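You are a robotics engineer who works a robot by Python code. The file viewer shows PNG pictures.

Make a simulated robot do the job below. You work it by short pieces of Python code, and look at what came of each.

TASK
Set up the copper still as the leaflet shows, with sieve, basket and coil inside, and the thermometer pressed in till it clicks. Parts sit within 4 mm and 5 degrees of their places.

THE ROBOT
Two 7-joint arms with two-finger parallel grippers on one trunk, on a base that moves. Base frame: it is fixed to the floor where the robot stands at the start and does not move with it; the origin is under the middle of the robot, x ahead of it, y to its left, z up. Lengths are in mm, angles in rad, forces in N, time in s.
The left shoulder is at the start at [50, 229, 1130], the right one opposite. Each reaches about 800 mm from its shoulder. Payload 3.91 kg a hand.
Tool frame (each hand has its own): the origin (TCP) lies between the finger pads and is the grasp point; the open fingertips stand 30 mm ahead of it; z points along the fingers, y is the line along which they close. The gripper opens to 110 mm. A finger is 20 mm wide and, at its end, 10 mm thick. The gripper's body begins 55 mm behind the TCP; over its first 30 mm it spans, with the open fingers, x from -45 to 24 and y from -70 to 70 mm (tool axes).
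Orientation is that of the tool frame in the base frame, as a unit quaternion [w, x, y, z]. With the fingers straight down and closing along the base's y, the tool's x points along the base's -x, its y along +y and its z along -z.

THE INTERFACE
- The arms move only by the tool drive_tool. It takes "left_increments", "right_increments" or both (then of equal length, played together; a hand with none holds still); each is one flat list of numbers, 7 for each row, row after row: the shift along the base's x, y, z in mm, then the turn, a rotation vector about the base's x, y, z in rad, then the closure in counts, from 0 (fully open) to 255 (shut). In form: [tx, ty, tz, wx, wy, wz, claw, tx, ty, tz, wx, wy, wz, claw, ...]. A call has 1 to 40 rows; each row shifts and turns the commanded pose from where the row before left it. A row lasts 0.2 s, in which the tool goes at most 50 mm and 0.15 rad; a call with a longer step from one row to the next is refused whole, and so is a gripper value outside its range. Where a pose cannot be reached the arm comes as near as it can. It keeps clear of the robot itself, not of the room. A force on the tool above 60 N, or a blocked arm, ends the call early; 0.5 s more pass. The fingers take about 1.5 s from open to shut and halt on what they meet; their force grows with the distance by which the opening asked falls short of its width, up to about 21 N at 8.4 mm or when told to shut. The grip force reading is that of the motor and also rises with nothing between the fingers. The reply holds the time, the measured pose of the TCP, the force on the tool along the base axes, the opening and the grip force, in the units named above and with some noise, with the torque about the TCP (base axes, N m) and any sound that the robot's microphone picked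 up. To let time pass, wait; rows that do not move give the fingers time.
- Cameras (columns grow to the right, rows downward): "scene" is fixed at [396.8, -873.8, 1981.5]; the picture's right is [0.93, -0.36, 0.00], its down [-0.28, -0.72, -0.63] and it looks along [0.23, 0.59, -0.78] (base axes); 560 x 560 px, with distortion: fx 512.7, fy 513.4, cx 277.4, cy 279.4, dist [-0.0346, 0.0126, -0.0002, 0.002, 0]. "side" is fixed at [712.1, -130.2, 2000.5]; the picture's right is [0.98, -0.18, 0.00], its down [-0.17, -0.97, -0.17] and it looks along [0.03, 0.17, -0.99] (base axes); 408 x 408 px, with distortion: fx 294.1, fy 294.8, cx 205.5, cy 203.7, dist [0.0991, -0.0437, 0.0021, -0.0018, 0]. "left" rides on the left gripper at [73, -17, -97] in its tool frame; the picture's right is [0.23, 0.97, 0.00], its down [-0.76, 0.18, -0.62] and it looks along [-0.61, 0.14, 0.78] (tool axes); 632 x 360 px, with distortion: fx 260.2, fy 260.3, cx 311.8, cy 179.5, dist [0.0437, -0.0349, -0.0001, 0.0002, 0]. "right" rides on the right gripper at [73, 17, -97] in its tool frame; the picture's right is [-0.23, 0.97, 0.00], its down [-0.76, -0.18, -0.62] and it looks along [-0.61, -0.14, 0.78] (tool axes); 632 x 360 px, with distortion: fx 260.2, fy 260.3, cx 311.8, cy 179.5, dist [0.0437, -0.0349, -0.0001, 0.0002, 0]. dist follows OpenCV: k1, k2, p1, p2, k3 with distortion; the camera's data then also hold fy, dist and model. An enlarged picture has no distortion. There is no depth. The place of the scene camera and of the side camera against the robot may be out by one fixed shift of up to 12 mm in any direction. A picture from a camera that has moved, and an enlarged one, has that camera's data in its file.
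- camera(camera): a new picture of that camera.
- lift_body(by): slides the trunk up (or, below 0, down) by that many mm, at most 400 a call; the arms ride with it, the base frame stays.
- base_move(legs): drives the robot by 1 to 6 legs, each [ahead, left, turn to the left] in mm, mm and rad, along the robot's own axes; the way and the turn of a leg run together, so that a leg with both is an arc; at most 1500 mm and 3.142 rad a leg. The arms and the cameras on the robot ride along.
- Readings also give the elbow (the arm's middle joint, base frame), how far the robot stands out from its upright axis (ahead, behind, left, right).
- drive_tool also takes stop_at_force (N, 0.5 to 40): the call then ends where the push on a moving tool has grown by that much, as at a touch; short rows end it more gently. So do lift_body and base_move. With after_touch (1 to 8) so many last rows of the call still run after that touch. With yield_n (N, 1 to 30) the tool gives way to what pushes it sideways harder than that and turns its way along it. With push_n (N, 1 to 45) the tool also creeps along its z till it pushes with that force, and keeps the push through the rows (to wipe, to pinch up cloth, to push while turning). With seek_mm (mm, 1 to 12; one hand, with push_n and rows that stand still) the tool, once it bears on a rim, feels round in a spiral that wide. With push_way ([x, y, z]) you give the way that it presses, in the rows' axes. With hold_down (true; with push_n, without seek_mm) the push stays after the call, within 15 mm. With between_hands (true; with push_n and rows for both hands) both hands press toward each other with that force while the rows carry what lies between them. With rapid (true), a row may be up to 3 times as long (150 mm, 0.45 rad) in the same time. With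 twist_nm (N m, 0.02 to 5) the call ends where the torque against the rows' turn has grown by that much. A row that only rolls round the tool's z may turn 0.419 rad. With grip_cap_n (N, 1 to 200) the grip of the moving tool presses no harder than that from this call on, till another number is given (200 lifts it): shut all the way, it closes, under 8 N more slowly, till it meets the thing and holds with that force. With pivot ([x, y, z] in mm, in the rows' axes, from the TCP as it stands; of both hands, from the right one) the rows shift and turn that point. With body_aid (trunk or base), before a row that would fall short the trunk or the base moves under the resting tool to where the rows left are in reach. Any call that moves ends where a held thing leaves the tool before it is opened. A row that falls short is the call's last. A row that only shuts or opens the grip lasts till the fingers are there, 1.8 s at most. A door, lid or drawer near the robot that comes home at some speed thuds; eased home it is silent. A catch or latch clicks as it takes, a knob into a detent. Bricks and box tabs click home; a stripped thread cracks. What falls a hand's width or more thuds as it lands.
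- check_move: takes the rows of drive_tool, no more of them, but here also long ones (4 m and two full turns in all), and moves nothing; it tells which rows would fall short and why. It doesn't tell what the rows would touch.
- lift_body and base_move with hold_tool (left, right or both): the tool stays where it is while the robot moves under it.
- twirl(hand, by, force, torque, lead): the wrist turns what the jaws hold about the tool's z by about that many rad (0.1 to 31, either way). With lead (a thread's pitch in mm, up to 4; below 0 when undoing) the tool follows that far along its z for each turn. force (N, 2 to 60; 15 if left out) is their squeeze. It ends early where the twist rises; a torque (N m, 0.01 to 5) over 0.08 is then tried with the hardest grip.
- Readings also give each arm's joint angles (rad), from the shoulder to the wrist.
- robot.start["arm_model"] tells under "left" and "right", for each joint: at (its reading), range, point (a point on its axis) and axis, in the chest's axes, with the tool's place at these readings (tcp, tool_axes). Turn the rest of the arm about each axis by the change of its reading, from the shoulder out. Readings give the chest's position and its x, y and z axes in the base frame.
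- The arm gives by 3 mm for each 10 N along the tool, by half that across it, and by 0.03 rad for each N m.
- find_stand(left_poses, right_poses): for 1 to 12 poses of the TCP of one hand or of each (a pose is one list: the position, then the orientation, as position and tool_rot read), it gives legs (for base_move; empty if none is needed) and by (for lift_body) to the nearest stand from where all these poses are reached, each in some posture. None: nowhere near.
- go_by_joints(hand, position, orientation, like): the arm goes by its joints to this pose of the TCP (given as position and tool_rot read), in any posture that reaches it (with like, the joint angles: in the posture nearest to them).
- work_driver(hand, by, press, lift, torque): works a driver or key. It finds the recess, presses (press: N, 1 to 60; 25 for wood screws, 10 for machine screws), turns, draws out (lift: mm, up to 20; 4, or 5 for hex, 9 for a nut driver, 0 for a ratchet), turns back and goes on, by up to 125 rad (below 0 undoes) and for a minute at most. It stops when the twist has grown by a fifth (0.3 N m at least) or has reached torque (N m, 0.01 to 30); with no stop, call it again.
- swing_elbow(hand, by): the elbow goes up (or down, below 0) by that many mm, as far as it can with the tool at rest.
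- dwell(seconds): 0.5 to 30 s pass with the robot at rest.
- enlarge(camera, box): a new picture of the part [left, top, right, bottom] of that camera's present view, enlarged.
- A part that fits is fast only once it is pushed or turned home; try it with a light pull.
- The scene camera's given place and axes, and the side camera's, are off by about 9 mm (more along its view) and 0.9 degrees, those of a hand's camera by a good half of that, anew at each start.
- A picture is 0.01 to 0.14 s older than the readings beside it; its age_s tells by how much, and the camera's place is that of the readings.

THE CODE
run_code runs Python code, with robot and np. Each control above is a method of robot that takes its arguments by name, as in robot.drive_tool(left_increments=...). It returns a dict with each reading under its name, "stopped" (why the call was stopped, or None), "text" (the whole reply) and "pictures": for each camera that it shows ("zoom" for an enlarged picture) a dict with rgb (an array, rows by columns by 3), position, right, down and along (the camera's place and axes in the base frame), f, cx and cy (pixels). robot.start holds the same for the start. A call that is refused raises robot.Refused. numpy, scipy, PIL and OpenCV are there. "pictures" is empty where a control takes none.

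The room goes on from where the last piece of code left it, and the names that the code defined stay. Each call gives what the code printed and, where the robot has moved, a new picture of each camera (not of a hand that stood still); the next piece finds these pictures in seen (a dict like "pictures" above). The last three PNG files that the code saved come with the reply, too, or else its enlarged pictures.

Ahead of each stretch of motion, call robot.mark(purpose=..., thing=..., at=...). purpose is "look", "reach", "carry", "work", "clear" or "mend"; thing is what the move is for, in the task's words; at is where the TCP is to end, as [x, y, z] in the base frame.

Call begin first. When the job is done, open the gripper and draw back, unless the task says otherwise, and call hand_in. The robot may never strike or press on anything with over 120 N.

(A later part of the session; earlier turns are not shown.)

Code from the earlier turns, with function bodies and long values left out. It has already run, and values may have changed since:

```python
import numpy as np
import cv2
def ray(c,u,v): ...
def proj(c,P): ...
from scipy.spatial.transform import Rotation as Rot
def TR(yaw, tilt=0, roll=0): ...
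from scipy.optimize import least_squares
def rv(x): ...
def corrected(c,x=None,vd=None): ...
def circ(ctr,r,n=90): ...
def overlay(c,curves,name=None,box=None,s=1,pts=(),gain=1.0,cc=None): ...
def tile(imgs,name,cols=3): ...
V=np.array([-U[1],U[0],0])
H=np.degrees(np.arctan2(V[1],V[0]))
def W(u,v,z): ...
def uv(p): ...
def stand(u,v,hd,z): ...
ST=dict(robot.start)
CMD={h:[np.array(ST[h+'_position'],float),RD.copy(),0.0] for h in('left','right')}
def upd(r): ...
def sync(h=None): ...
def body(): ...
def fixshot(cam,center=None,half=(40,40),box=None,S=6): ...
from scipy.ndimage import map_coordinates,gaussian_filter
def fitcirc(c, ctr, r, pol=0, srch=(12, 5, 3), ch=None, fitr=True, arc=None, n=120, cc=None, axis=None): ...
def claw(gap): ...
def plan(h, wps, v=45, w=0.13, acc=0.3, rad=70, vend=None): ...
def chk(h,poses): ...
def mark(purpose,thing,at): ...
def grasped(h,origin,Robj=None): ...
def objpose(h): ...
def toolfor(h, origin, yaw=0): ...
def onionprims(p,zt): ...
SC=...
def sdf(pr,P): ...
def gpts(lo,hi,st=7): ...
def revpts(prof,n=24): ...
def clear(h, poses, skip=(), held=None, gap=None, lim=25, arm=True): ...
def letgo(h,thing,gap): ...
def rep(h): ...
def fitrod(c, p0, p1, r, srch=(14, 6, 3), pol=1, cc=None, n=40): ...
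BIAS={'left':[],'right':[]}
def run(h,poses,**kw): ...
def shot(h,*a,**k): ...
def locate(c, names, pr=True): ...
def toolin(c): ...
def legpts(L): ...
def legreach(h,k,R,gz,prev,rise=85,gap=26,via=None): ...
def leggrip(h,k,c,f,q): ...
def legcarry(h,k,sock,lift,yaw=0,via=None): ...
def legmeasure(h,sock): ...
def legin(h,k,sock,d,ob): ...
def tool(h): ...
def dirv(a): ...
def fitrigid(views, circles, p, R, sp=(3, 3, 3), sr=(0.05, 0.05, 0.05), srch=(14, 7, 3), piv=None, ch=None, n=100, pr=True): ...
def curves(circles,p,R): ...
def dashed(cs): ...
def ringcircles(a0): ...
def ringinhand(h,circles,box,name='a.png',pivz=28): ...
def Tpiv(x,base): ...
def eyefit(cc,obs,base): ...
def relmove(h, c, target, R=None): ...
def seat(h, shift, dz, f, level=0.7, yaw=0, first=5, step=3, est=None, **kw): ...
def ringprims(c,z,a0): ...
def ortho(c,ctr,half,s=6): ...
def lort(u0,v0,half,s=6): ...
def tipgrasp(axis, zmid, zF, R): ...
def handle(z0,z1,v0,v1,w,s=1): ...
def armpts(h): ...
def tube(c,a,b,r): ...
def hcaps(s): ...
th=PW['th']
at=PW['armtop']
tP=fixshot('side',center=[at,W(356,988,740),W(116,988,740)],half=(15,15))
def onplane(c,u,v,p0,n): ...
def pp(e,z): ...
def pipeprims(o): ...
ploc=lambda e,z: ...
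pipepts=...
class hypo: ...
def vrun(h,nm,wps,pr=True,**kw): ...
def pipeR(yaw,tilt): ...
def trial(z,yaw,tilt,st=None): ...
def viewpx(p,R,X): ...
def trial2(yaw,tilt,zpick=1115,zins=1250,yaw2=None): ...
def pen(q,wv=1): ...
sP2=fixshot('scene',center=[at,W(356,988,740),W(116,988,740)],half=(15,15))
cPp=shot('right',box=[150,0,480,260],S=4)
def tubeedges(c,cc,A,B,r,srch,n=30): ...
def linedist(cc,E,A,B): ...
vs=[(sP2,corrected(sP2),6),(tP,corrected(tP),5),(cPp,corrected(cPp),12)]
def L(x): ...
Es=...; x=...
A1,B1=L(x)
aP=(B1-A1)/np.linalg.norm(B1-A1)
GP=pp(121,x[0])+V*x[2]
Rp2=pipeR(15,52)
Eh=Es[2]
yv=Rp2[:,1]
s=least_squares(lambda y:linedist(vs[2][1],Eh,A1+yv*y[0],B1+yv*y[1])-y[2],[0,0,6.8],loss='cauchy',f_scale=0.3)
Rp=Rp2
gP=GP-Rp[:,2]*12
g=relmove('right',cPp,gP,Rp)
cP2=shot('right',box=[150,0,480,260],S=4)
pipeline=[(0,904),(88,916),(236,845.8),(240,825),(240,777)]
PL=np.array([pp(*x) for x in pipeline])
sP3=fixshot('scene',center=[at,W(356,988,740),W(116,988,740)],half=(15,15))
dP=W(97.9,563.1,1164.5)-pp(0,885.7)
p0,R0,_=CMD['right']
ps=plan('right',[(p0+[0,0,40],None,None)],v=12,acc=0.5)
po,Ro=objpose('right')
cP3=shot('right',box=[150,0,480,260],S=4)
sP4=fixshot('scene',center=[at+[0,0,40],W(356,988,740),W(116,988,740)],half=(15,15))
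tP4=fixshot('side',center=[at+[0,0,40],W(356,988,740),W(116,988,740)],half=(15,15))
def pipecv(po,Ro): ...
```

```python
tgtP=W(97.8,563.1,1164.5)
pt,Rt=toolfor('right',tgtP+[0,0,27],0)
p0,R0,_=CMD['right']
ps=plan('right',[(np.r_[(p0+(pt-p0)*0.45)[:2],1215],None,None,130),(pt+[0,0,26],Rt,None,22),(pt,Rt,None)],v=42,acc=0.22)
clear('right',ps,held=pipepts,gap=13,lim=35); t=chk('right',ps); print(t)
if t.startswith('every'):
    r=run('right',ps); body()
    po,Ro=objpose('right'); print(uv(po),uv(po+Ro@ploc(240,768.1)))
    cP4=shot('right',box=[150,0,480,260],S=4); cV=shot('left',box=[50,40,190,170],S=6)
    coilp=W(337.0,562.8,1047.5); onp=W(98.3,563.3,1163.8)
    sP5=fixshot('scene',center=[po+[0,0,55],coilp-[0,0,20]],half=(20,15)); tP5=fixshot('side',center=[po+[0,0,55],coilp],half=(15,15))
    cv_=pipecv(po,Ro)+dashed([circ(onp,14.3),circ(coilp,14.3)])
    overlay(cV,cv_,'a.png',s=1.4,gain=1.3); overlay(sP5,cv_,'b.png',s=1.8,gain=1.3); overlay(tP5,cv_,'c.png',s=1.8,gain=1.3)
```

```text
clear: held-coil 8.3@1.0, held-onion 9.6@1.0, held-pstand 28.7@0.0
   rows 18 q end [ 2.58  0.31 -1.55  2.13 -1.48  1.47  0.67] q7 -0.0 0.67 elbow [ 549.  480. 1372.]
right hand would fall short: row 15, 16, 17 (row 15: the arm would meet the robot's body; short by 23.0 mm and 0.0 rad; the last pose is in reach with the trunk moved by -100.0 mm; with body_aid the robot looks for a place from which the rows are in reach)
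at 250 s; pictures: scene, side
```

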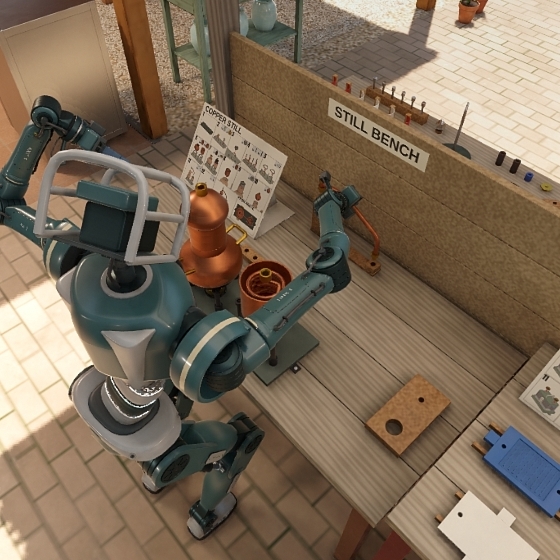

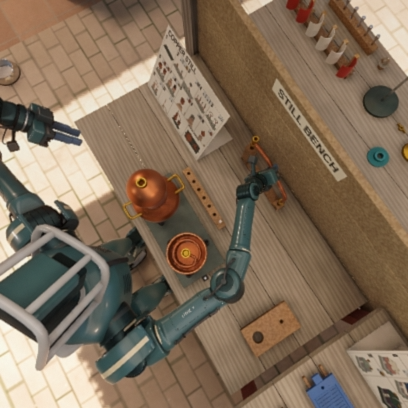

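```python
cp=np.array(ST['chest position']); Rc=np.array(ST['chest axes']).T
def chk_at(h,st,poses):
    # the same rows as they would be for the chest at st, tested from the present stand
    Q=Rc@st[1].T; P=[(cp+Q@(p-st[0]),Q@R,c) for p,R,c in poses]
    t=chk(h,P); return 'ok' if t.startswith('every') else t[len(h)+24:].split('; the last pose')[0].split('; with body_aid')[0]
seatP=toolfor('right',tgtP,0)[0]
def seqP(extra=0):
    e=-V*extra
    return [(seatP+W(10,260,50),Rt,255),(seatP+W(5,130,53),Rt,255),(seatP+W(0,40,53),Rt,255),(seatP+[0,0,53]+e,Rt,255),(seatP+[0,0,27]+e,Rt,255),(seatP+e,Rt,255),(seatP-Rt[:,2]*34+e,Rt,255),(seatP-Rt[:,2]*34+[0,0,45]+e,Rt,255)]
for u,v,hd,z in ((273,231,7.6,1115),(273,231,7.6,1060),(273,231,7.6,1015),(273,231,7.6,960),(273,200,7.6,1115),(273,175,7.6,1115),(273,150,7.6,1115),(350,231,7.6,1115),(420,231,7.6,1115),(350,195,7.6,1115),(330,190,25,1115),(380,190,25,1115),(380,175,35,1115),(273,160,7.6,1220),(360,170,25,1220)):
    print((u,v,hd,z),chk_at('right',stand(u,v,hd,z),seqP()))
```

```text
(273, 231, 7.6, 1115) row 3, 4, 5, 6, 7, 8 (row 3: the arm would meet the robot's body; short by 17.0 mm and 0.0 rad
(273, 231, 7.6, 1060) row 4, 5, 6, 7, 8 (row 4: the arm would meet the robot's body; short by 14.0 mm and 0.0 rad
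(273, 231, 7.6, 1015) row 6, 7, 8 (row 6: the arm would meet the robot's body; short by 22.0 mm and 0.0 rad
(273, 231, 7.6, 960) ok
(273, 200, 7.6, 1115) row 4, 5, 6, 7, 8 (row 4: the arm would meet the robot's body; short by 25.0 mm and 0.0 rad
(273, 175, 7.6, 1115) row 5, 7, 8 (row 5: the arm would meet the robot's body; short by 22.0 mm and 0.0 rad
(273, 150, 7.6, 1115) row 8 (row 8: the arm would meet the robot's body; short by 28.0 mm and 0.0 rad; another posture of the arm reaches the last pose
(350, 231, 7.6, 1115) row 4, 5, 6, 7, 8 (row 4: the arm would meet the robot's body; short by 40.0 mm and 0.0 rad
(420, 231, 7.6, 1115) row 7, 8 (row 7: the arm would meet the robot's body; short by 6.0 mm and 0.0 rad
(350, 195, 7.6, 1115) row 7, 8 (row 7: the arm would meet the robot's body; short by 11.0 mm and 0.0 rad
(330, 190, 25, 1115) row 4, 5, 6, 7, 8 (row 4: the arm would meet the robot's body; short by 5.0 mm and 0.0 rad
(380, 190, 25, 1115) row 8 (row 8: the arm would meet the robot's body; short by 32.0 mm and 0.0 rad
(380, 175, 35, 1115) ok
(273, 160, 7.6, 1220) ok
(360, 170, 25, 1220) ok
at 250 s; pictures: scene, side
```

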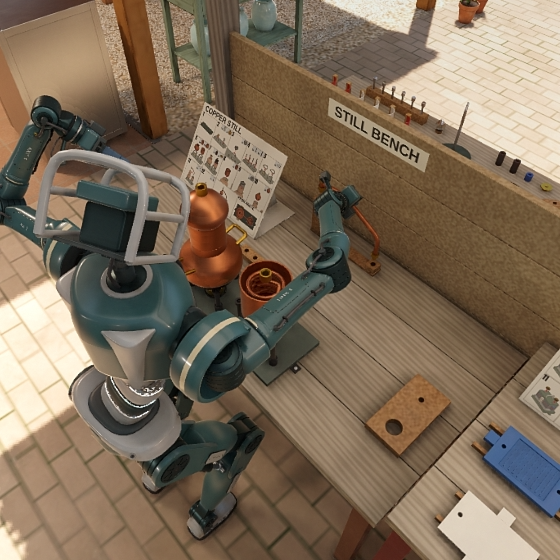

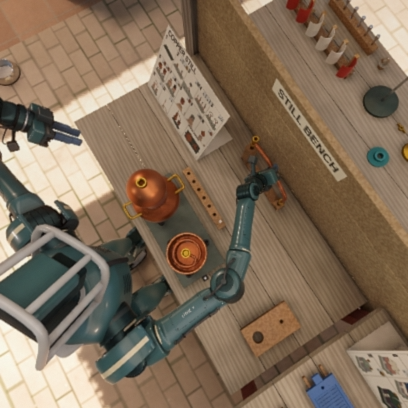

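```python
for z in (1200,1240,1270):
    for u,v,hd in ((273,231,7.6),(273,205,7.6),(273,185,7.6),(320,231,7.6),(320,205,7.6),(320,205,20),(360,231,7.6),(360,205,20),(220,231,7.6),(160,231,7.6)):
        print((u,v,hd,z),chk_at('right',stand(u,v,hd,z),seqP())[:100])
```

```text
(273, 231, 7.6, 1200) row 8 (row 8: the arm would meet the robot's body; short by 42.0 mm and 0.0 rad
(273, 205, 7.6, 1200) row 8 (row 8: the arm would meet the robot's body; short by 22.0 mm and 0.0 rad
(273, 185, 7.6, 1200) ok
(320, 231, 7.6, 1200) row 8 (row 8: the arm would meet the robot's body; short by 33.0 mm and 0.0 rad
(320, 205, 7.6, 1200) ok
(320, 205, 20, 1200) row 8 (row 8: the arm would meet the robot's body; short by 14.0 mm and 0.0 rad; another posture of 
(360, 231, 7.6, 1200) ok
(360, 205, 20, 1200) ok
(220, 231, 7.6, 1200) row 4, 7, 8 (row 4: the arm would meet the robot's body; short by 7.0 mm and 0.0 rad
(160, 231, 7.6, 1200) row 4, 5, 6, 7, 8 (row 4: joint 4 at its end (1 is at the shoulder); short by 9.0 mm and 0.0 rad
(273, 231, 7.6, 1240) row 7, 8 (row 7: the arm would meet the robot's body; short by 21.0 mm and 0.0 rad; another posture 
(273, 205, 7.6, 1240) ok
(273, 185, 7.6, 1240) ok
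(320, 231, 7.6, 1240) row 7, 8 (row 7: the arm would meet the robot's body; short by 13.0 mm and 0.0 rad; another posture 
(320, 205, 7.6, 1240) ok
(320, 205, 20, 1240) ok
(360, 231, 7.6, 1240) row 7 (row 7: the arm would meet the robot's body; short by 6.0 mm and 0.0 rad; another posture of t
(360, 205, 20, 1240) ok
(220, 231, 7.6, 1240) row 6, 7, 8 (row 6: joint 4 at its end (1 is at the shoulder); short by 28.0 mm and 0.0 rad
(160, 231, 7.6, 1240) row 3, 4, 5, 6, 7, 8 (row 3: joint 4 at its end (1 is at the shoulder); short by 15.0 mm and 0.0 rad
(273, 231, 7.6, 1270) row 7, 8 (row 7: the arm would meet the robot's body; short by 21.0 mm and 0.0 rad
(273, 205, 7.6, 1270) ok
(273, 185, 7.6, 1270) ok
(320, 231, 7.6, 1270) row 7, 8 (row 7: the arm would meet the robot's body; short by 13.0 mm and 0.0 rad
(320, 205, 7.6, 1270) ok
(320, 205, 20, 1270) ok
(360, 231, 7.6, 1270) row 7, 8 (row 7: the arm would meet the robot's body; short by 6.0 mm and 0.0 rad
(360, 205, 20, 1270) ok
(220, 231, 7.6, 1270) row 4, 5, 6, 7, 8 (row 4: joint 4 at its end (1 is at the shoulder); short by 7.0 mm and 0.0 rad
(160, 231, 7.6, 1270) row 3, 4, 5, 6, 7, 8 (row 3: joint 4 at its end (1 is at the shoulder); short by 36.0 mm and 0.0 rad
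at 250 s; pictures: scene, side
```

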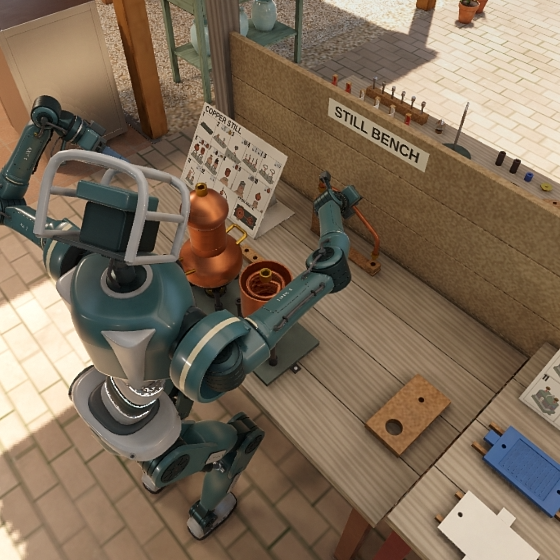

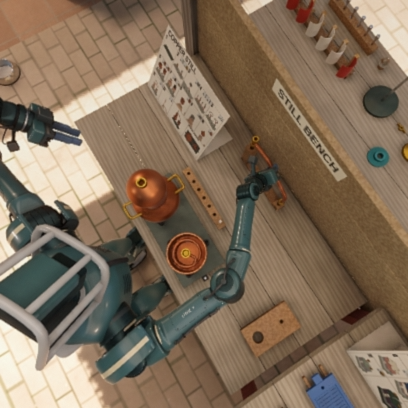

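```python
def rest(u,v,hd,z,yaw=-105,yaw2=-60,back=33):
    st=stand(u,v,hd,z); print('stand',u,v,hd,z,'yaw',yaw,yaw2); allp=[]
    def go(nm,wps,**kw):
        ps=plan('right',wps,v=70,w=0.3,acc=0.6); allp.extend([(nm,x) for x in ps]); vrun('right',nm,wps,**kw)
    with hypo(st=st):
        CMD['right'][0]=st[0]+st[1]@Rc.T@(CMD['right'][0]-cp); CMD['right'][1]=st[1]@Rc.T@CMD['right'][1]; p0=CMD['right'][0]
        go('carry',[(np.r_[(p0+(seatP-p0)*0.45)[:2],1220],Rt,None,130),(seatP+[0,0,53],Rt,None,22),(seatP+[0,0,27],Rt,None)],held=pipepts,gap=13)
        go('seat',[(seatP,Rt,None)],gap=13)
        SC['pipe']=pipeprims(tgtP); CMD['right'][2]=claw(40)
        RT=TR(H+yaw); gt=np.r_[th[:2],810]
        go('to th',[(seatP-Rt[:,2]*back,Rt,None,15),(W(275,560,1245),None,None,40),(W(320,730,1170),None,None,80),(gt+[0,0,120]+V*8,RT,None,40),(gt,RT,claw(28))],skip=('th',))
        SC.pop('th'); R2=TR(H+yaw2); g2=W(97.8,563.1,1262.5)
        go('over',[(gt+[0,0,60],RT,None,30),(W(230,735,1200),None,None,120),(g2+W(15,20,55),R2,None,20),(g2+[0,0,33],R2,None)],gap=8)
        go('in',[(g2,R2,None)],gap=8)
        go('out',[(g2+[0,0,5],R2,None,0),(g2+W(110,70,20),R2,None)],gap=40)
    print('   ',len(allp),{n:[i+1 for i,x in enumerate(allp) if x[0]==n][-1] for n in dict(allp)},chk_at('right',st,[x[1] for x in allp][:40]))
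for a in ((273,231,7.6,1200),(273,231,7.6,1215),(273,205,7.6,1240),(330,205,15,1240)): rest(*a)
```

```text
stand 273 231 7.6 1200 yaw -105 -60
 carry     err 0.1 margin 0.21(j4) q [ 2.43  0.24 -1.62  2.31 -1.69  1.47  0.92] el [ 522.  516. 1432.] | held-coil 8@1.0, held-onion 10@1.0
 seat      err 0.0 margin 0.17(j4) q [ 2.4   0.2  -1.67  2.35 -1.76  1.46  1.  ] el [ 509.  524. 1426.] | 
 to th     err 0.1 margin 0.15(j4) q [ 1.43  0.3  -2.03  1.31 -1.58  1.05 -0.13] el [ 527.  615. 1149.] | fing-pipe 11@0.05, fing-rack 18@1.0, fore-cond 34@1.0, body-ringB 36@1.0, fing-table 40@1.0, fore-coil 48@1.0
 over      err 0.0 margin 0.10(j6) q [ 2.25 -0.21 -1.45  1.04 -0.97  1.86 -0.58] el [ 381.  530. 1390.] | fing-rack 31@0.0, body-ringB 36@0.0, fore-cond 39@0.0, fore-coil 52@0.0, wrist-cond 55@0.0, wrist-coil 71@0.0
 in        err 0.0 margin 0.17(j6) q [ 2.2  -0.17 -1.48  1.16 -0.99  1.78 -0.54] el [ 389.  542. 1379.] | fing-pipe 16@1.0
 out       err 0.0 margin 0.14(j6) q [ 2.17  0.15 -1.49  1.3  -1.02  1.86 -0.7 ] el [ 485.  567. 1376.] | fing-pipe 24@0.0
    34 {'carry': 9, 'seat': 10, 'to th': 20, 'over': 30, 'in': 31, 'out': 34} ok
stand 273 231 7.6 1215 yaw -105 -60
 carry     err 0.1 margin 0.18(j4) q [ 2.4   0.22 -1.63  2.33 -1.73  1.48  0.96] el [ 515.  524. 1440.] | held-coil 8@1.0, held-onion 10@1.0
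 seat      err 0.0 margin 0.15(j4) q [ 2.36  0.18 -1.69  2.37 -1.81  1.47  1.05] el [ 501.  532. 1433.] | 
 to th     err 0.1 margin 0.12(j4) q [ 1.4   0.28 -2.04  1.27 -1.59  1.03 -0.14] el [ 523.  614. 1154.] | fing-pipe 11@0.05, fing-rack 18@1.0, fore-cond 34@1.0, body-ringB 36@1.0, fing-table 40@1.0, fore-coil 48@1.0
 over      err 0.0 margin 0.13(j6) q [ 2.22 -0.19 -1.46  1.1  -0.98  1.83 -0.56] el [ 384.  536. 1399.] | fing-rack 31@0.0, body-ringB 36@0.0, fore-cond 40@0.0, fore-coil 52@0.0, wrist-cond 55@0.0, wrist-coil 71@0.0
 in        err 0.0 margin 0.20(j6) q [ 2.17 -0.16 -1.49  1.2  -1.    1.75 -0.52] el [ 391.  548. 1388.] | fing-pipe 16@1.0
 out       err 0.0 margin 0.17(j6) q [ 2.15  0.16 -1.5   1.35 -1.04  1.83 -0.68] el [ 489.  571. 1384.] | fing-pipe 24@0.0
    33 {'carry': 8, 'seat': 9, 'to th': 19, 'over': 29, 'in': 30, 'out': 33} ok
stand 273 205 7.6 1240 yaw -105 -60
 carry     err 0.1 margin 0.19(j4) q [ 2.31  0.23 -1.71  2.33 -1.87  1.47  0.96] el [ 516.  519. 1443.] | held-coil 8@1.0, held-onion 10@1.0
 seat      err 0.0 margin 0.16(j4) q [ 2.26  0.2  -1.77  2.35 -1.95  1.47  1.04] el [ 503.  528. 1434.] | 
 to th     err 0.1 margin 0.12(j4) q [ 1.33  0.21 -2.03  1.06 -1.53  1.01 -0.28] el [ 501.  585. 1158.] | fing-pipe 11@0.05, fing-rack 18@1.0, fore-cond 26@1.0, body-ringB 36@1.0, fore-coil 36@1.0, fing-table 40@1.0
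 over      err 0.0 margin 0.18(j6) q [ 2.17 -0.18 -1.51  1.09 -1.02  1.79 -0.61] el [ 386.  521. 1411.] | fing-rack 31@0.0, fore-cond 32@0.0, body-ringB 36@0.0, fore-coil 44@0.0, wrist-cond 57@0.0, fore-pipe 66@0.0
 in        err 0.0 margin 0.23(j2) q [ 2.12 -0.16 -1.54  1.19 -1.04  1.72 -0.57] el [ 392.  532. 1399.] | fing-pipe 16@1.0
 out       err 0.0 margin 0.22(j6) q [ 2.11  0.16 -1.56  1.32 -1.07  1.79 -0.74] el [ 488.  552. 1398.] | fing-pipe 24@0.0
    33 {'carry': 8, 'seat': 9, 'to th': 19, 'over': 29, 'in': 30, 'out': 33} ok
stand 330 205 15 1240 yaw -105 -60
 carry     err 0.0 margin 0.30(j4) q [ 2.28  0.15 -1.71  2.22 -1.83  1.56  1.02] el [ 502.  548. 1439.] | held-coil 8@1.0, held-onion 10@1.0
 seat      err 0.0 margin 0.27(j4) q [ 2.24  0.12 -1.77  2.24 -1.9   1.55  1.09] el [ 490.  554. 1429.] | 
 to th     err 0.1 margin 0.21(j4) q [ 1.32  0.25 -2.    1.09 -1.57  1.03 -0.16] el [ 520.  611. 1156.] | fing-pipe 11@0.05, fing-rack 18@1.0, fore-cond 34@1.0, body-ringB 36@1.0, fing-table 40@1.0, fore-coil 47@1.0
 over      err 0.0 margin 0.14(j6) q [ 2.14 -0.24 -1.51  0.93 -1.07  1.83 -0.58] el [ 384.  529. 1400.] | fing-rack 31@0.0, body-ringB 36@0.0, fore-cond 39@0.0, fore-coil 52@0.0, wrist-cond 55@0.0, wrist-coil 71@0.0
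 in        err 0.0 margin 0.17(j2) q [ 2.09 -0.21 -1.54  1.04 -1.09  1.76 -0.53] el [ 391.  542. 1388.] | fing-pipe 16@1.0
 out       err 0.0 margin 0.20(j6) q [ 2.08  0.14 -1.54  1.26 -1.11  1.81 -0.65] el [ 493.  579. 1392.] | fing-pipe 24@0.0
    33 {'carry': 8, 'seat': 9, 'to th': 19, 'over': 29, 'in': 30, 'out': 33} ok
at 250 s; pictures: scene, side
```

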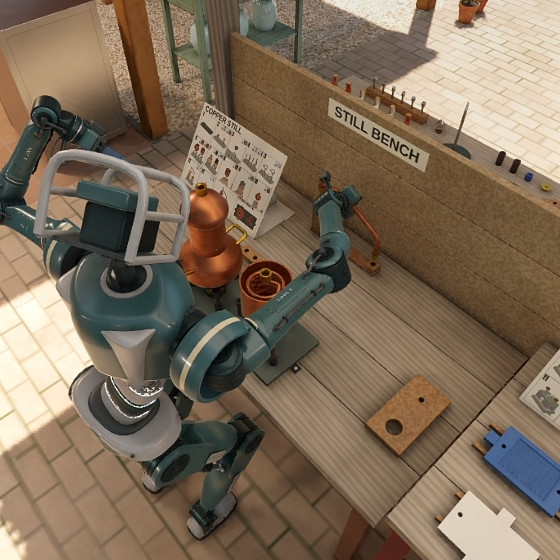

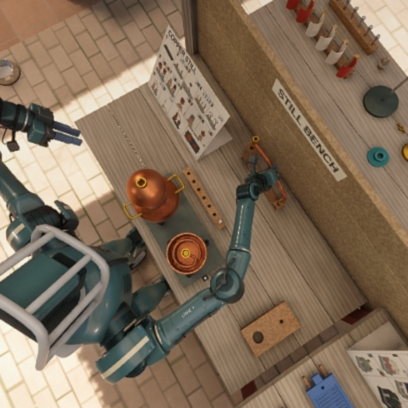

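```python
mark('carry','pipe',seatP)
r=upd(robot.lift_body(by=97)); sync(); BIAS['left']=[]; BIAS['right']=[]; rep('right'); rep('left'); body()
cp=np.array(ST['chest position']); Rc=np.array(ST['chest axes']).T
pt,Rt=toolfor('right',tgtP+[0,0,27],0)
p0,R0,_=CMD['right']
ps=plan('right',[(np.r_[(p0+(pt-p0)*0.5)[:2],1225],Rt,None,130),(pt+[0,0,24],Rt,None,20),(pt,Rt,None)],v=42,acc=0.22)
clear('right',ps,held=pipepts,gap=13,lim=35); t=chk('right',ps+[(pt-[0,0,31],Rt,255),(pt-[0,0,27]-Rt[:,2]*34,Rt,255)]); print(t)
```

```text
right t 251.4 uvz [ 240.2  979.1 1045.8] d_cmd [0. 0. 0.] rot [0. 0. 0.] F [ 1.1 -0.7 -1.5] T [ 0.   -0.02  0.  ] gap 13.1 grip 20.8 
left t 251.4 uvz [-121.8  461.8 1274.8] d_cmd [0. 0. 0.] rot [0. 0. 0.] F [ 0.2 -0.1  0. ] T [-0.03 -0.02 -0.02] gap 28.1 grip 0.0 
base uv [273.  231.2] hd 7.6 chest z 1207.5 elbows [-263.  188. 1175.] [ 477.  621. 1233.] qL [2.545, 1.766, -1.553, 2.122, -0.972, 1.731, -2.665] qR [1.684, 0.136, -2.028, 0.899, -1.984, 0.634, -0.023]
clear: held-coil 8.3@1.0, held-onion 9.6@1.0
   rows 16 q end [ 2.46  0.22 -1.64  2.32 -1.69  1.44  0.95] q7 0.02 0.95 elbow [ 517.  514. 1444.]
right hand would fall short: row 18 (row 18: the arm would meet the robot's body; short by 20.0 mm and 0.0 rad; the last pose is in reach with the trunk moved by -250.0 mm; with body_aid the robot looks for a place from which the rows are in reach)
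at 251 s; pictures: scene, right, left, side
```

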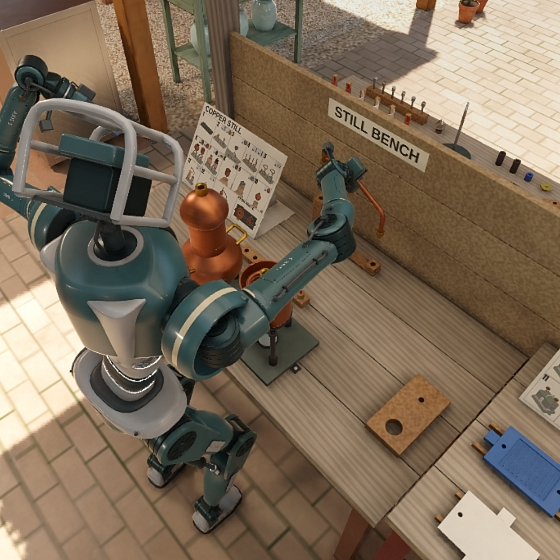

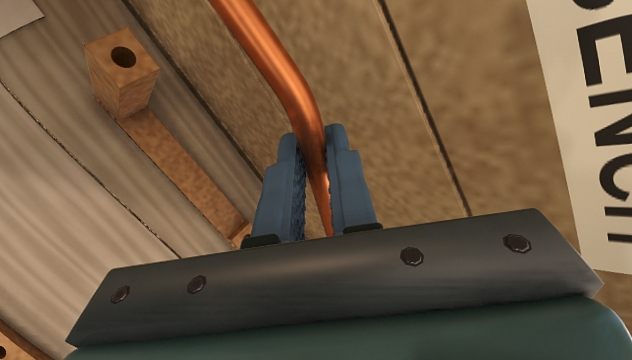

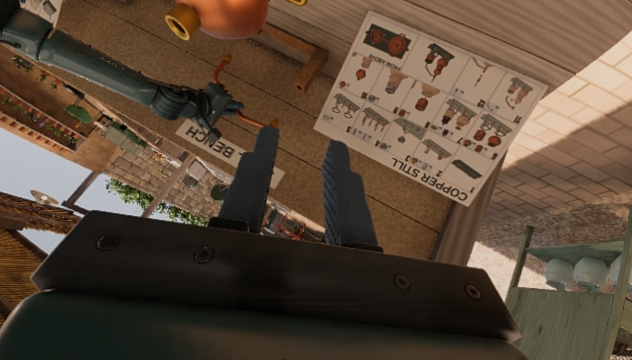

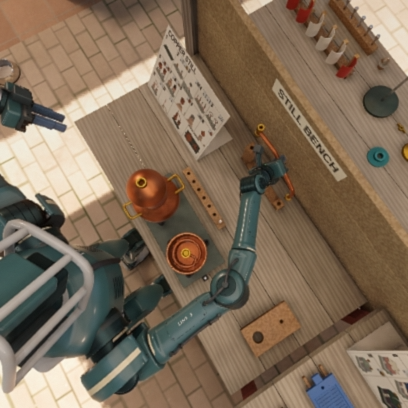

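```python
seatP,Rt=toolfor('right',tgtP,0); Gs=tgtP+(GP-pp(0,885.7))
base_=ps+[(seatP-[0,0,4],Rt,255),(seatP,Rt,255)]
def rolled(deg,back,along=0):
    Q=rv(-aP*np.radians(deg)); R=Q@Rt; return (Gs-R[:,2]*(12+back)+aP*along,R,claw(44))
print(uv(rolled(30,0)[1][:,2]),uv(Rt[:,2]))
for nm,ex in (('back14',[rolled(0,14)]),('back+along',[rolled(0,15,12),rolled(0,32,30)]),('roll',[rolled(10,8),rolled(20,18),rolled(30,32),rolled(40,50)]),('roll2',[rolled(12,4,5),rolled(24,10,10),rolled(36,25,15),rolled(45,45,20)]),('roll3',[rolled(8,12,10),rolled(16,26,22),rolled(26,45,35)])):
    t=chk('right',base_+ex); print(nm,t[:130])
```

```text
[-0.33  0.34 -0.88] [-0.2   0.76 -0.61]
back14 every row is in reach
back+along right hand would fall short: row 20 (row 20: the arm would meet the robot's body; short by 24.0 mm and 0.0 rad; the last pose is i
roll every row is in reach
roll2 every row is in reach
roll3 every row is in reach
at 251 s; pictures: scene, side
```

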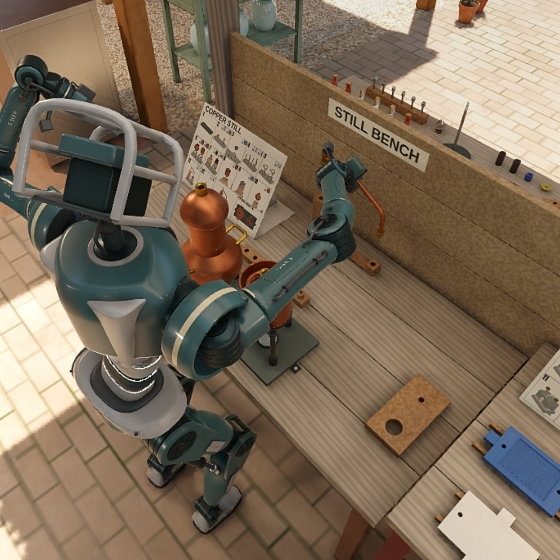

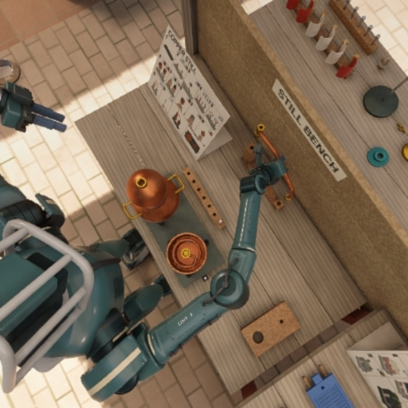

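```python
r=run('right',ps); body()
po,Ro=objpose('right'); print(uv(po),uv(po+Ro@ploc(240,768.1)))
cP4=shot('right',box=[150,0,480,260],S=4); cV=shot('left',box=[110,0,230,90],S=6)
coilp=W(337.0,562.8,1047.5); onp=W(98.3,563.3,1163.8)
sP5=fixshot('scene',center=[po+[0,0,55],coilp-[0,0,20]],half=(20,15)); tP5=fixshot('side',center=[po+[0,0,55],coilp],half=(15,15))
cv_=pipecv(po,Ro)+dashed([circ(onp,14.3),circ(coilp,14.3)])
overlay(cV,cv_,'a.png',s=1.8,gain=1.3); overlay(sP5,cv_,'b.png',s=1.6,gain=1.3); overlay(tP5,cv_,'c.png',s=1.8,gain=1.3)
```

```text
right t 255.0 uvz [ 221.2  551.5 1213.6] d_cmd [-0.5 -1.6 -0.1] rot [0.06 0.06 0.18] F [-0.2  0.9 -0.8] T [-0.03 -0.01  0.02] gap 13.1 grip 21.7 
base uv [272.9 231.1] hd 7.6 chest z 1209.9 elbows [-261.  187. 1173.] [ 518.  514. 1447.] qL [2.545, 1.772, -1.555, 2.128, -0.974, 1.728, -2.667] qR [2.449, 0.22, -1.648, 2.323, -1.702, 1.445, 0.963]
[  97.21  561.12 1191.49] [ 337.09  561.98 1073.65]
at 255 s; pictures: scene, right, side, a.png, b.png, c.png
```

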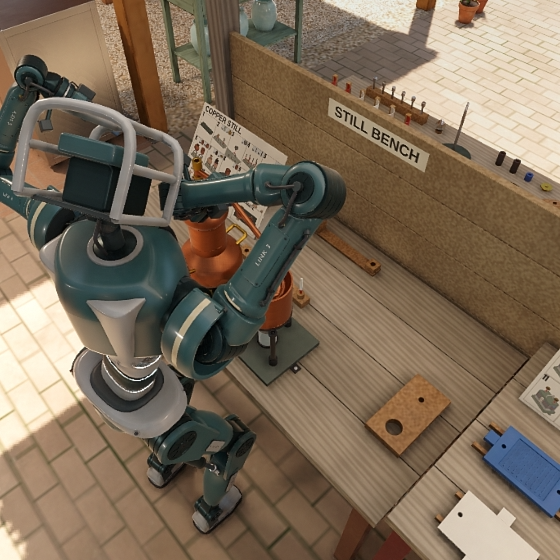

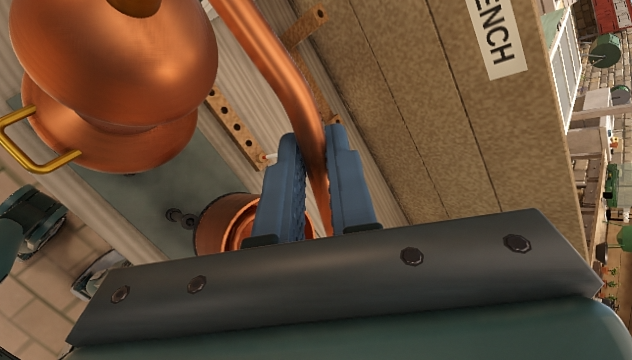

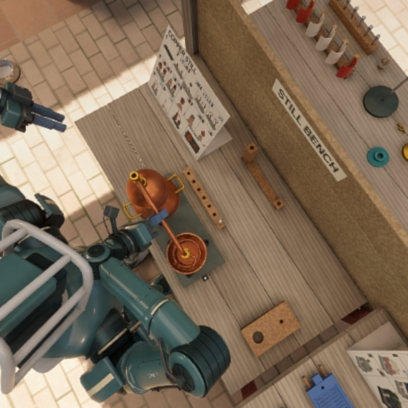

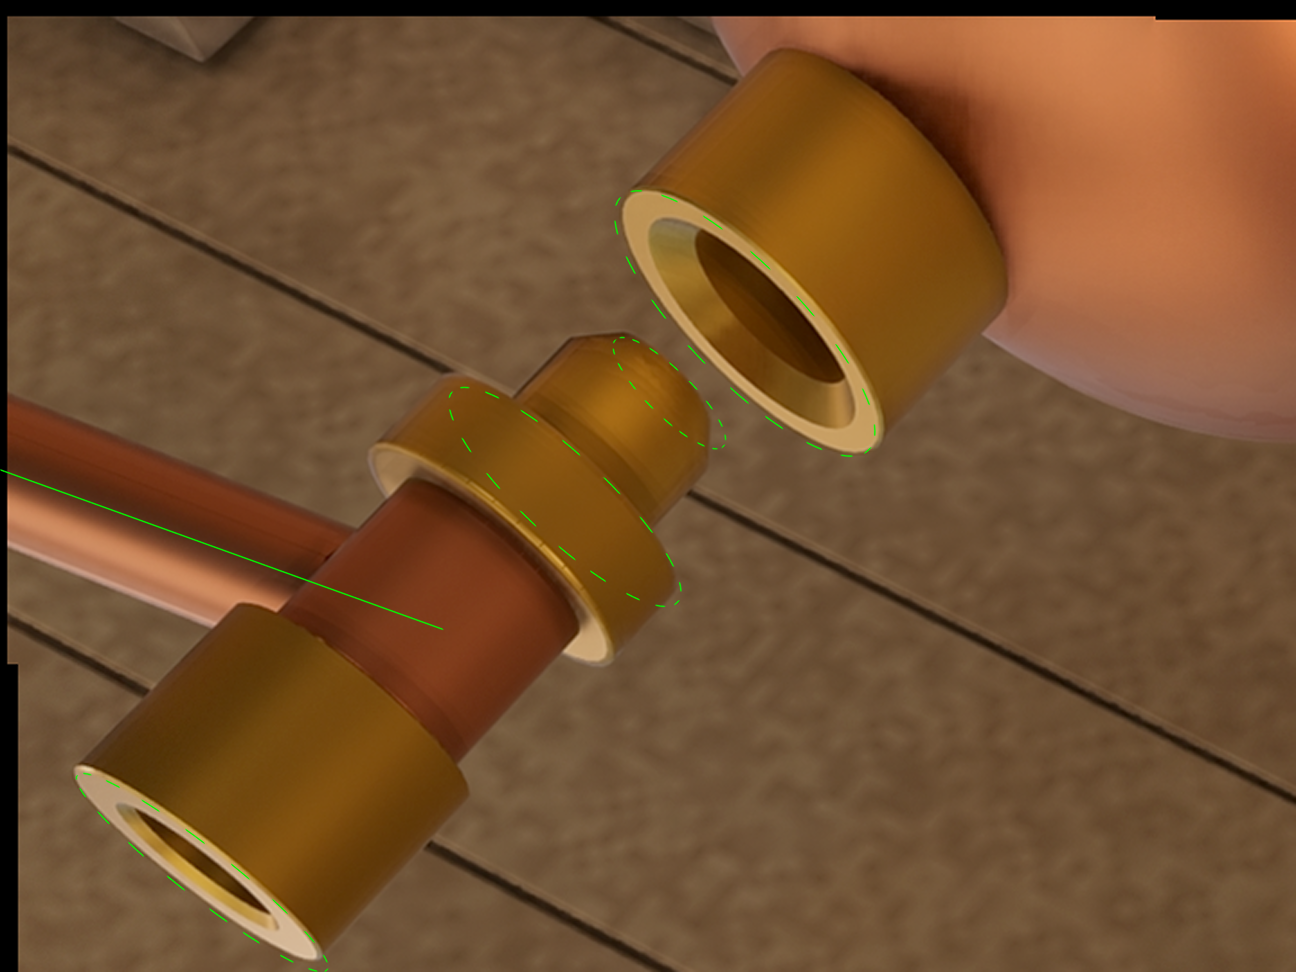

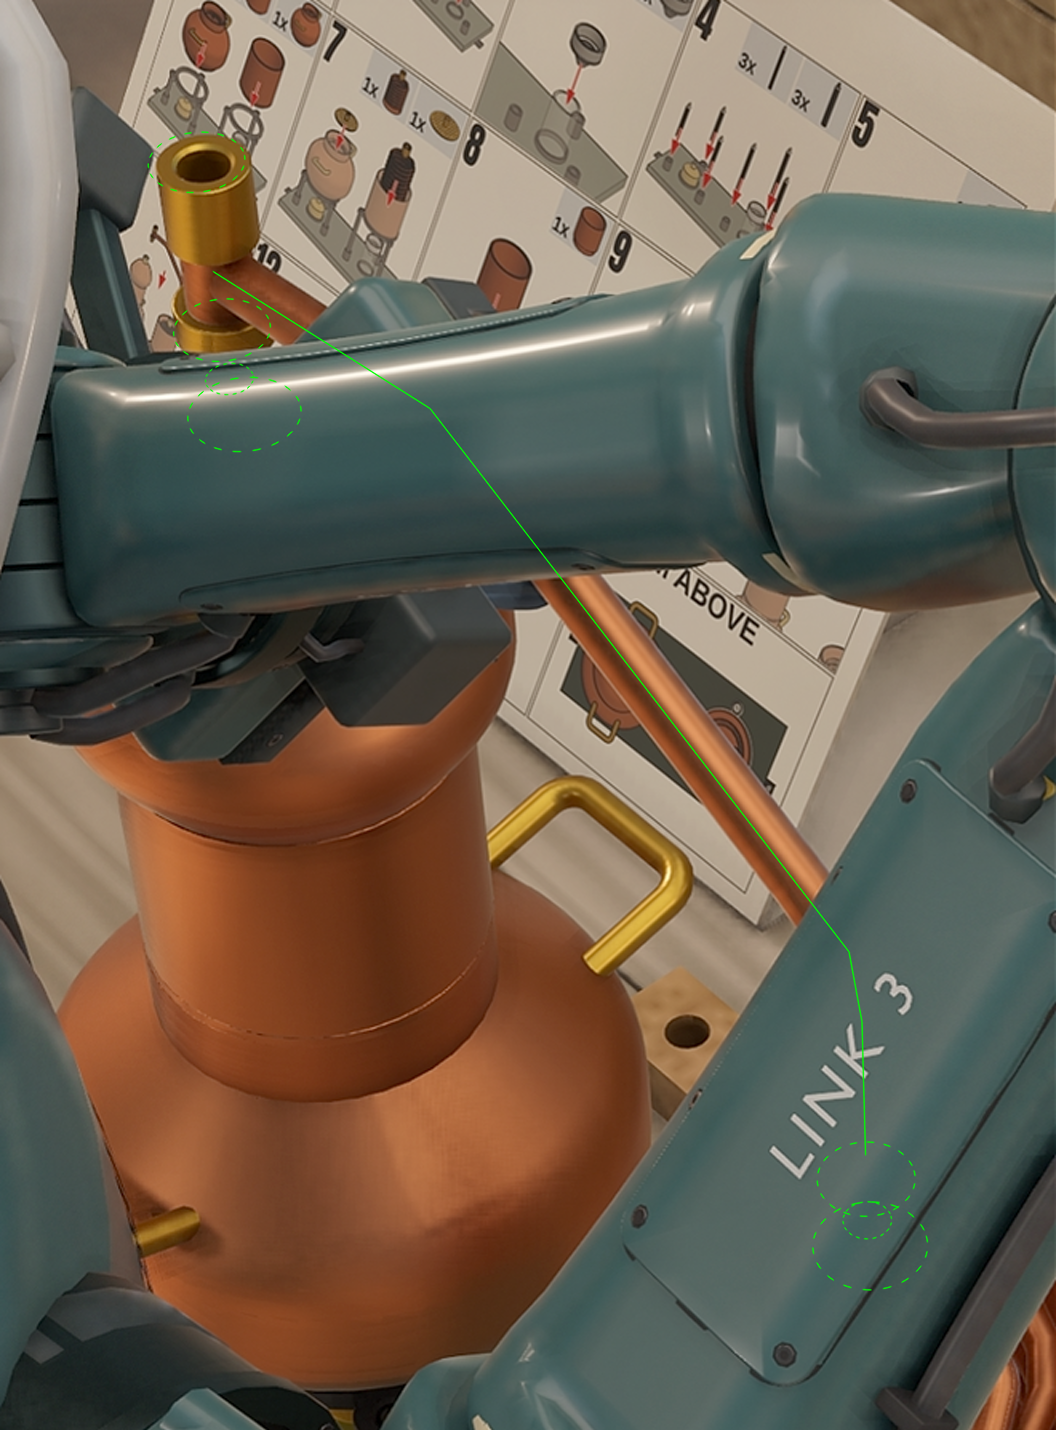

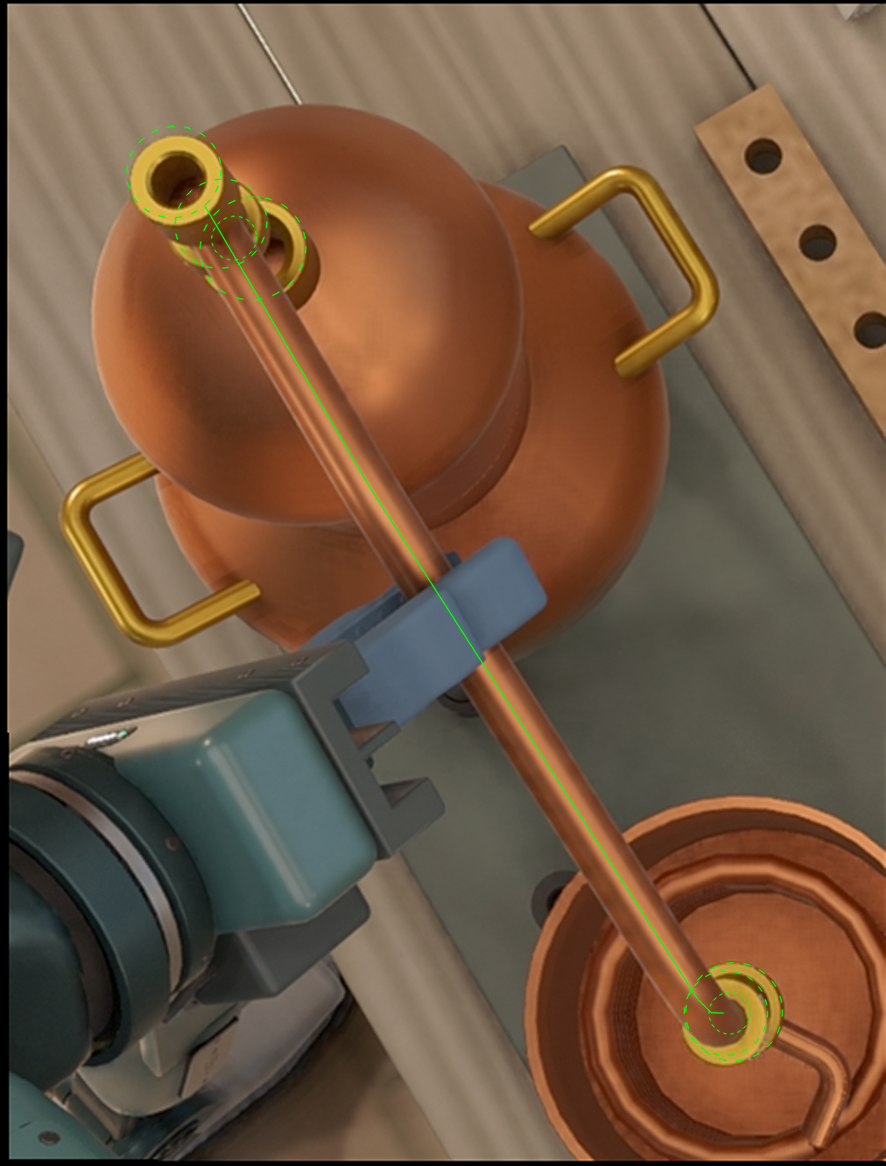

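```python
a_=fitcirc(tP5,po+Ro@ploc(0,937.2)+W(1.5,-0.3,0),11.4,srch=(4,2)); print('socket',uv(a_['P']),a_['r'],a_['inl'])
a2=fitcirc(sP5,po+Ro@ploc(0,937.2)+W(1.5,-0.3,0),11.4,srch=(4,2)); print('socket scene',uv(a2['P']),a2['r'],a2['inl'])
b_=fitcirc(tP5,po+Ro@ploc(240,777.3)+W(2.2,-1.4,0),12.3,srch=(3,2)); print('low flange',uv(b_['P']),b_['r'],b_['inl'])
print(uv(po+Ro@ploc(0,937.2)))
cv_=dashed([circ(a_['P'],a_['r']),circ(b_['P'],b_['r']),circ(coilp,14.3),circ(onp,14.3)])
q1=proj(corrected(tP5),a_['P'])[0]; q2=proj(corrected(tP5),coilp)[0]
tile([overlay(tP5,cv_,None,s=6,gain=1.2,box=[q1[0]-45,q1[1]-40,q1[0]+95,q1[1]+100]),overlay(tP5,cv_,None,s=6,gain=1.2,box=[q2[0]-70,q2[1]-70,q2[0]+70,q2[1]+70])],'a.png',2)
tile([cP3['rgb'][:,120:1020],cP4['rgb'][:,120:1020]],'b.png',2)
```

```text
socket [  99.57  560.62 1242.99] 11.294264170597646 1.0
socket scene [  99.16  561.75 1242.99] 11.598770171346645 0.7
low flange [ 339.32  560.93 1082.85] 11.971993913587921 0.7166666666666667
[  97.27  561.06 1242.99]
at 255 s; pictures: a.png, b.png
```

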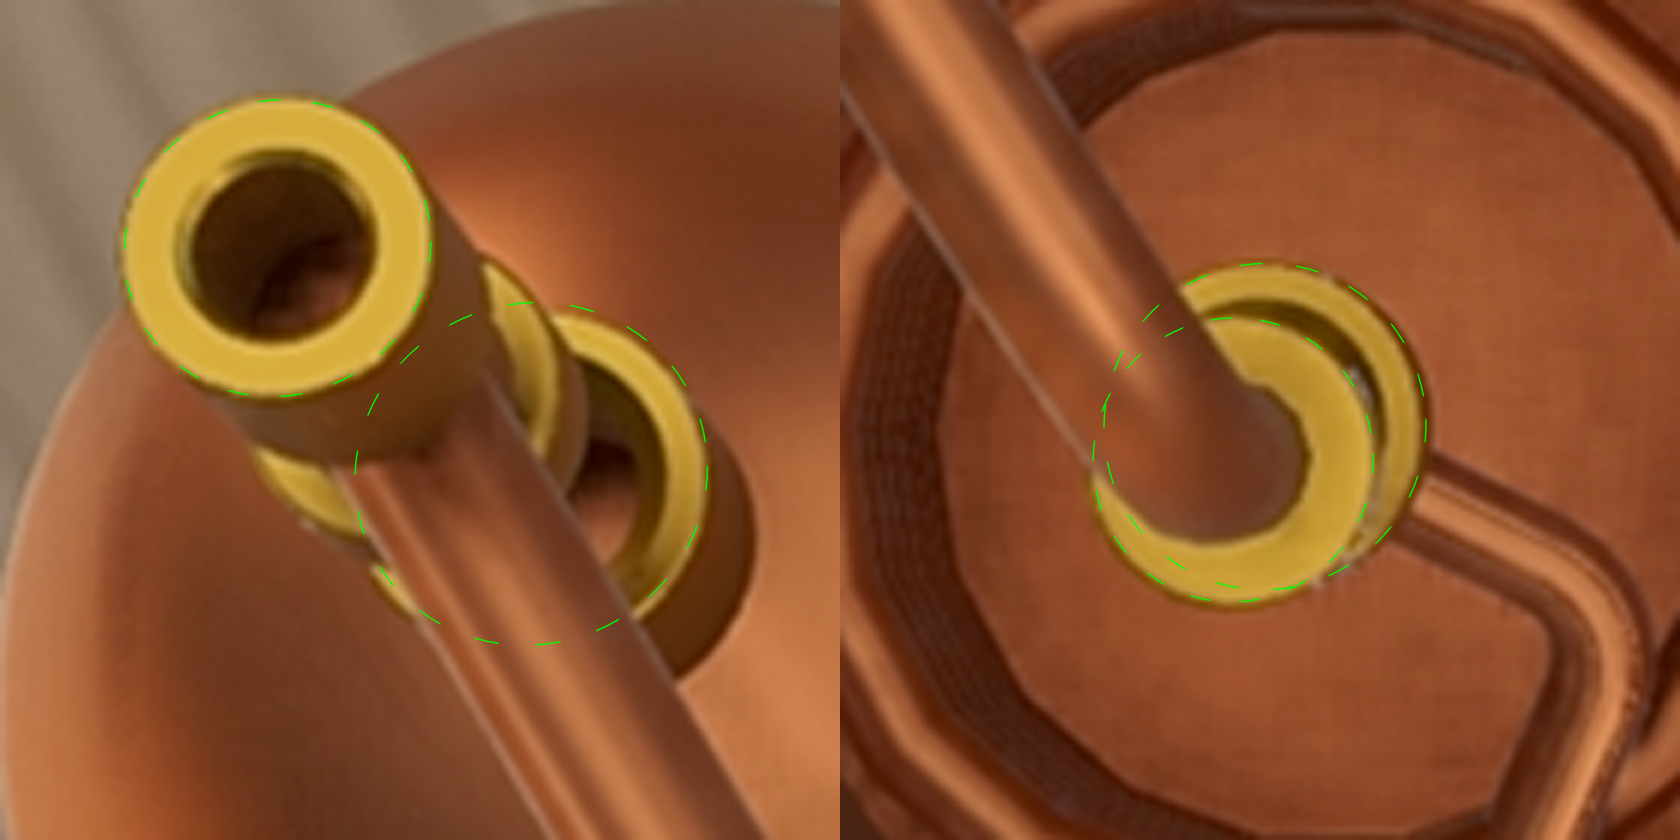

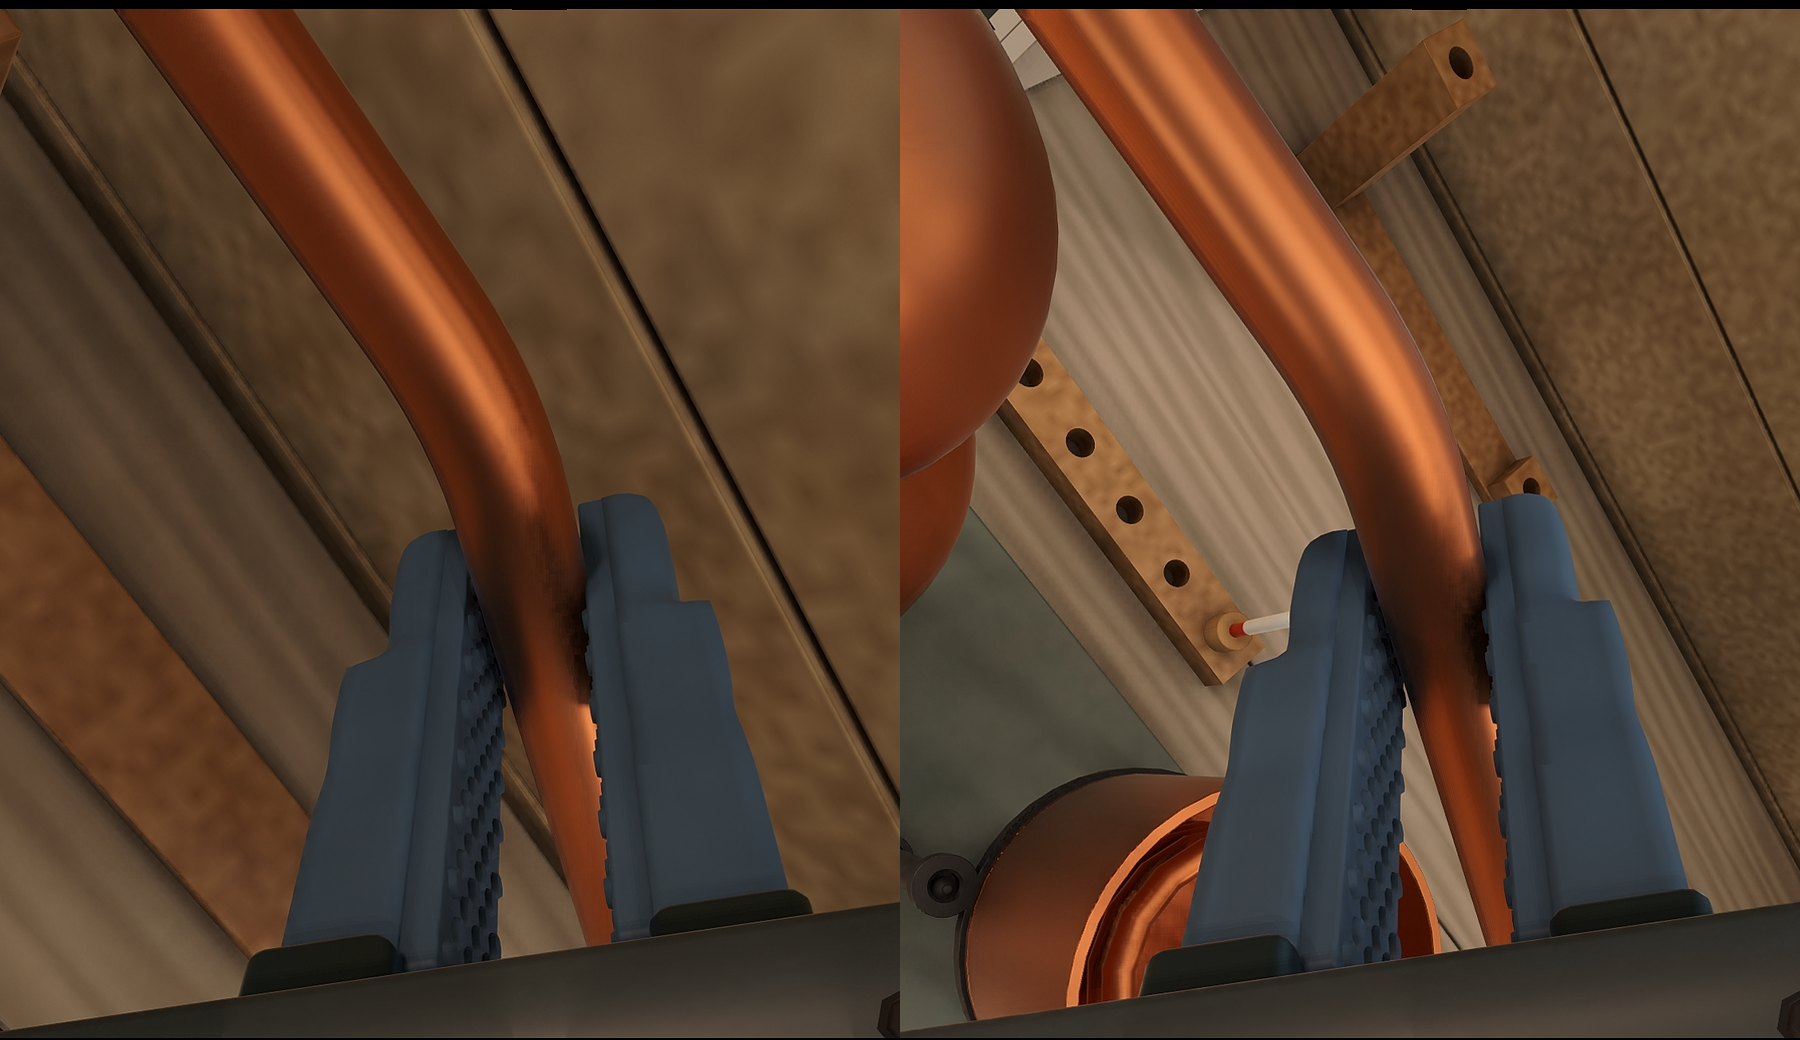

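```python
r=seat('right',W(-1.2,1.9,0),33,f=5,step=3,first=6,level=0)
po,Ro=objpose('right'); print(uv(po),uv(po+Ro@ploc(240,768.1)))
cV=shot('left',box=[110,0,230,90],S=6); tP6=fixshot('side',center=[po+[0,0,55],coilp],half=(15,15)); cP5=shot('right',box=[150,0,480,260],S=4)
cv_=pipecv(po,Ro)+dashed([circ(onp,14.3),circ(coilp,14.3)])
overlay(cV,[],'a.png',s=1.8,gain=1.3); overlay(tP6,[],'c.png',s=1.8,gain=1.3); tile([cP4['rgb'][:,120:1020],cP5['rgb'][:,120:1020]],'b.png',2)
```

```text
right t 257.7 uvz [ 221.2  555.3 1185.9] d_cmd [0.7 0.3 5.2] rot [-0.01 -0.12  0.18] F [-0.6 -0.6  0.8] T [-0.04 -0.04 -0.01] gap 13.1 grip 20.7 STOP
    stopped in row 11 (right hand): the force on the tool changed by as much as was asked
[  97.16  564.62 1163.43] [ 337.36  565.38 1046.23]
at 258 s; pictures: scene, right, side, a.png, c.png, b.png
```

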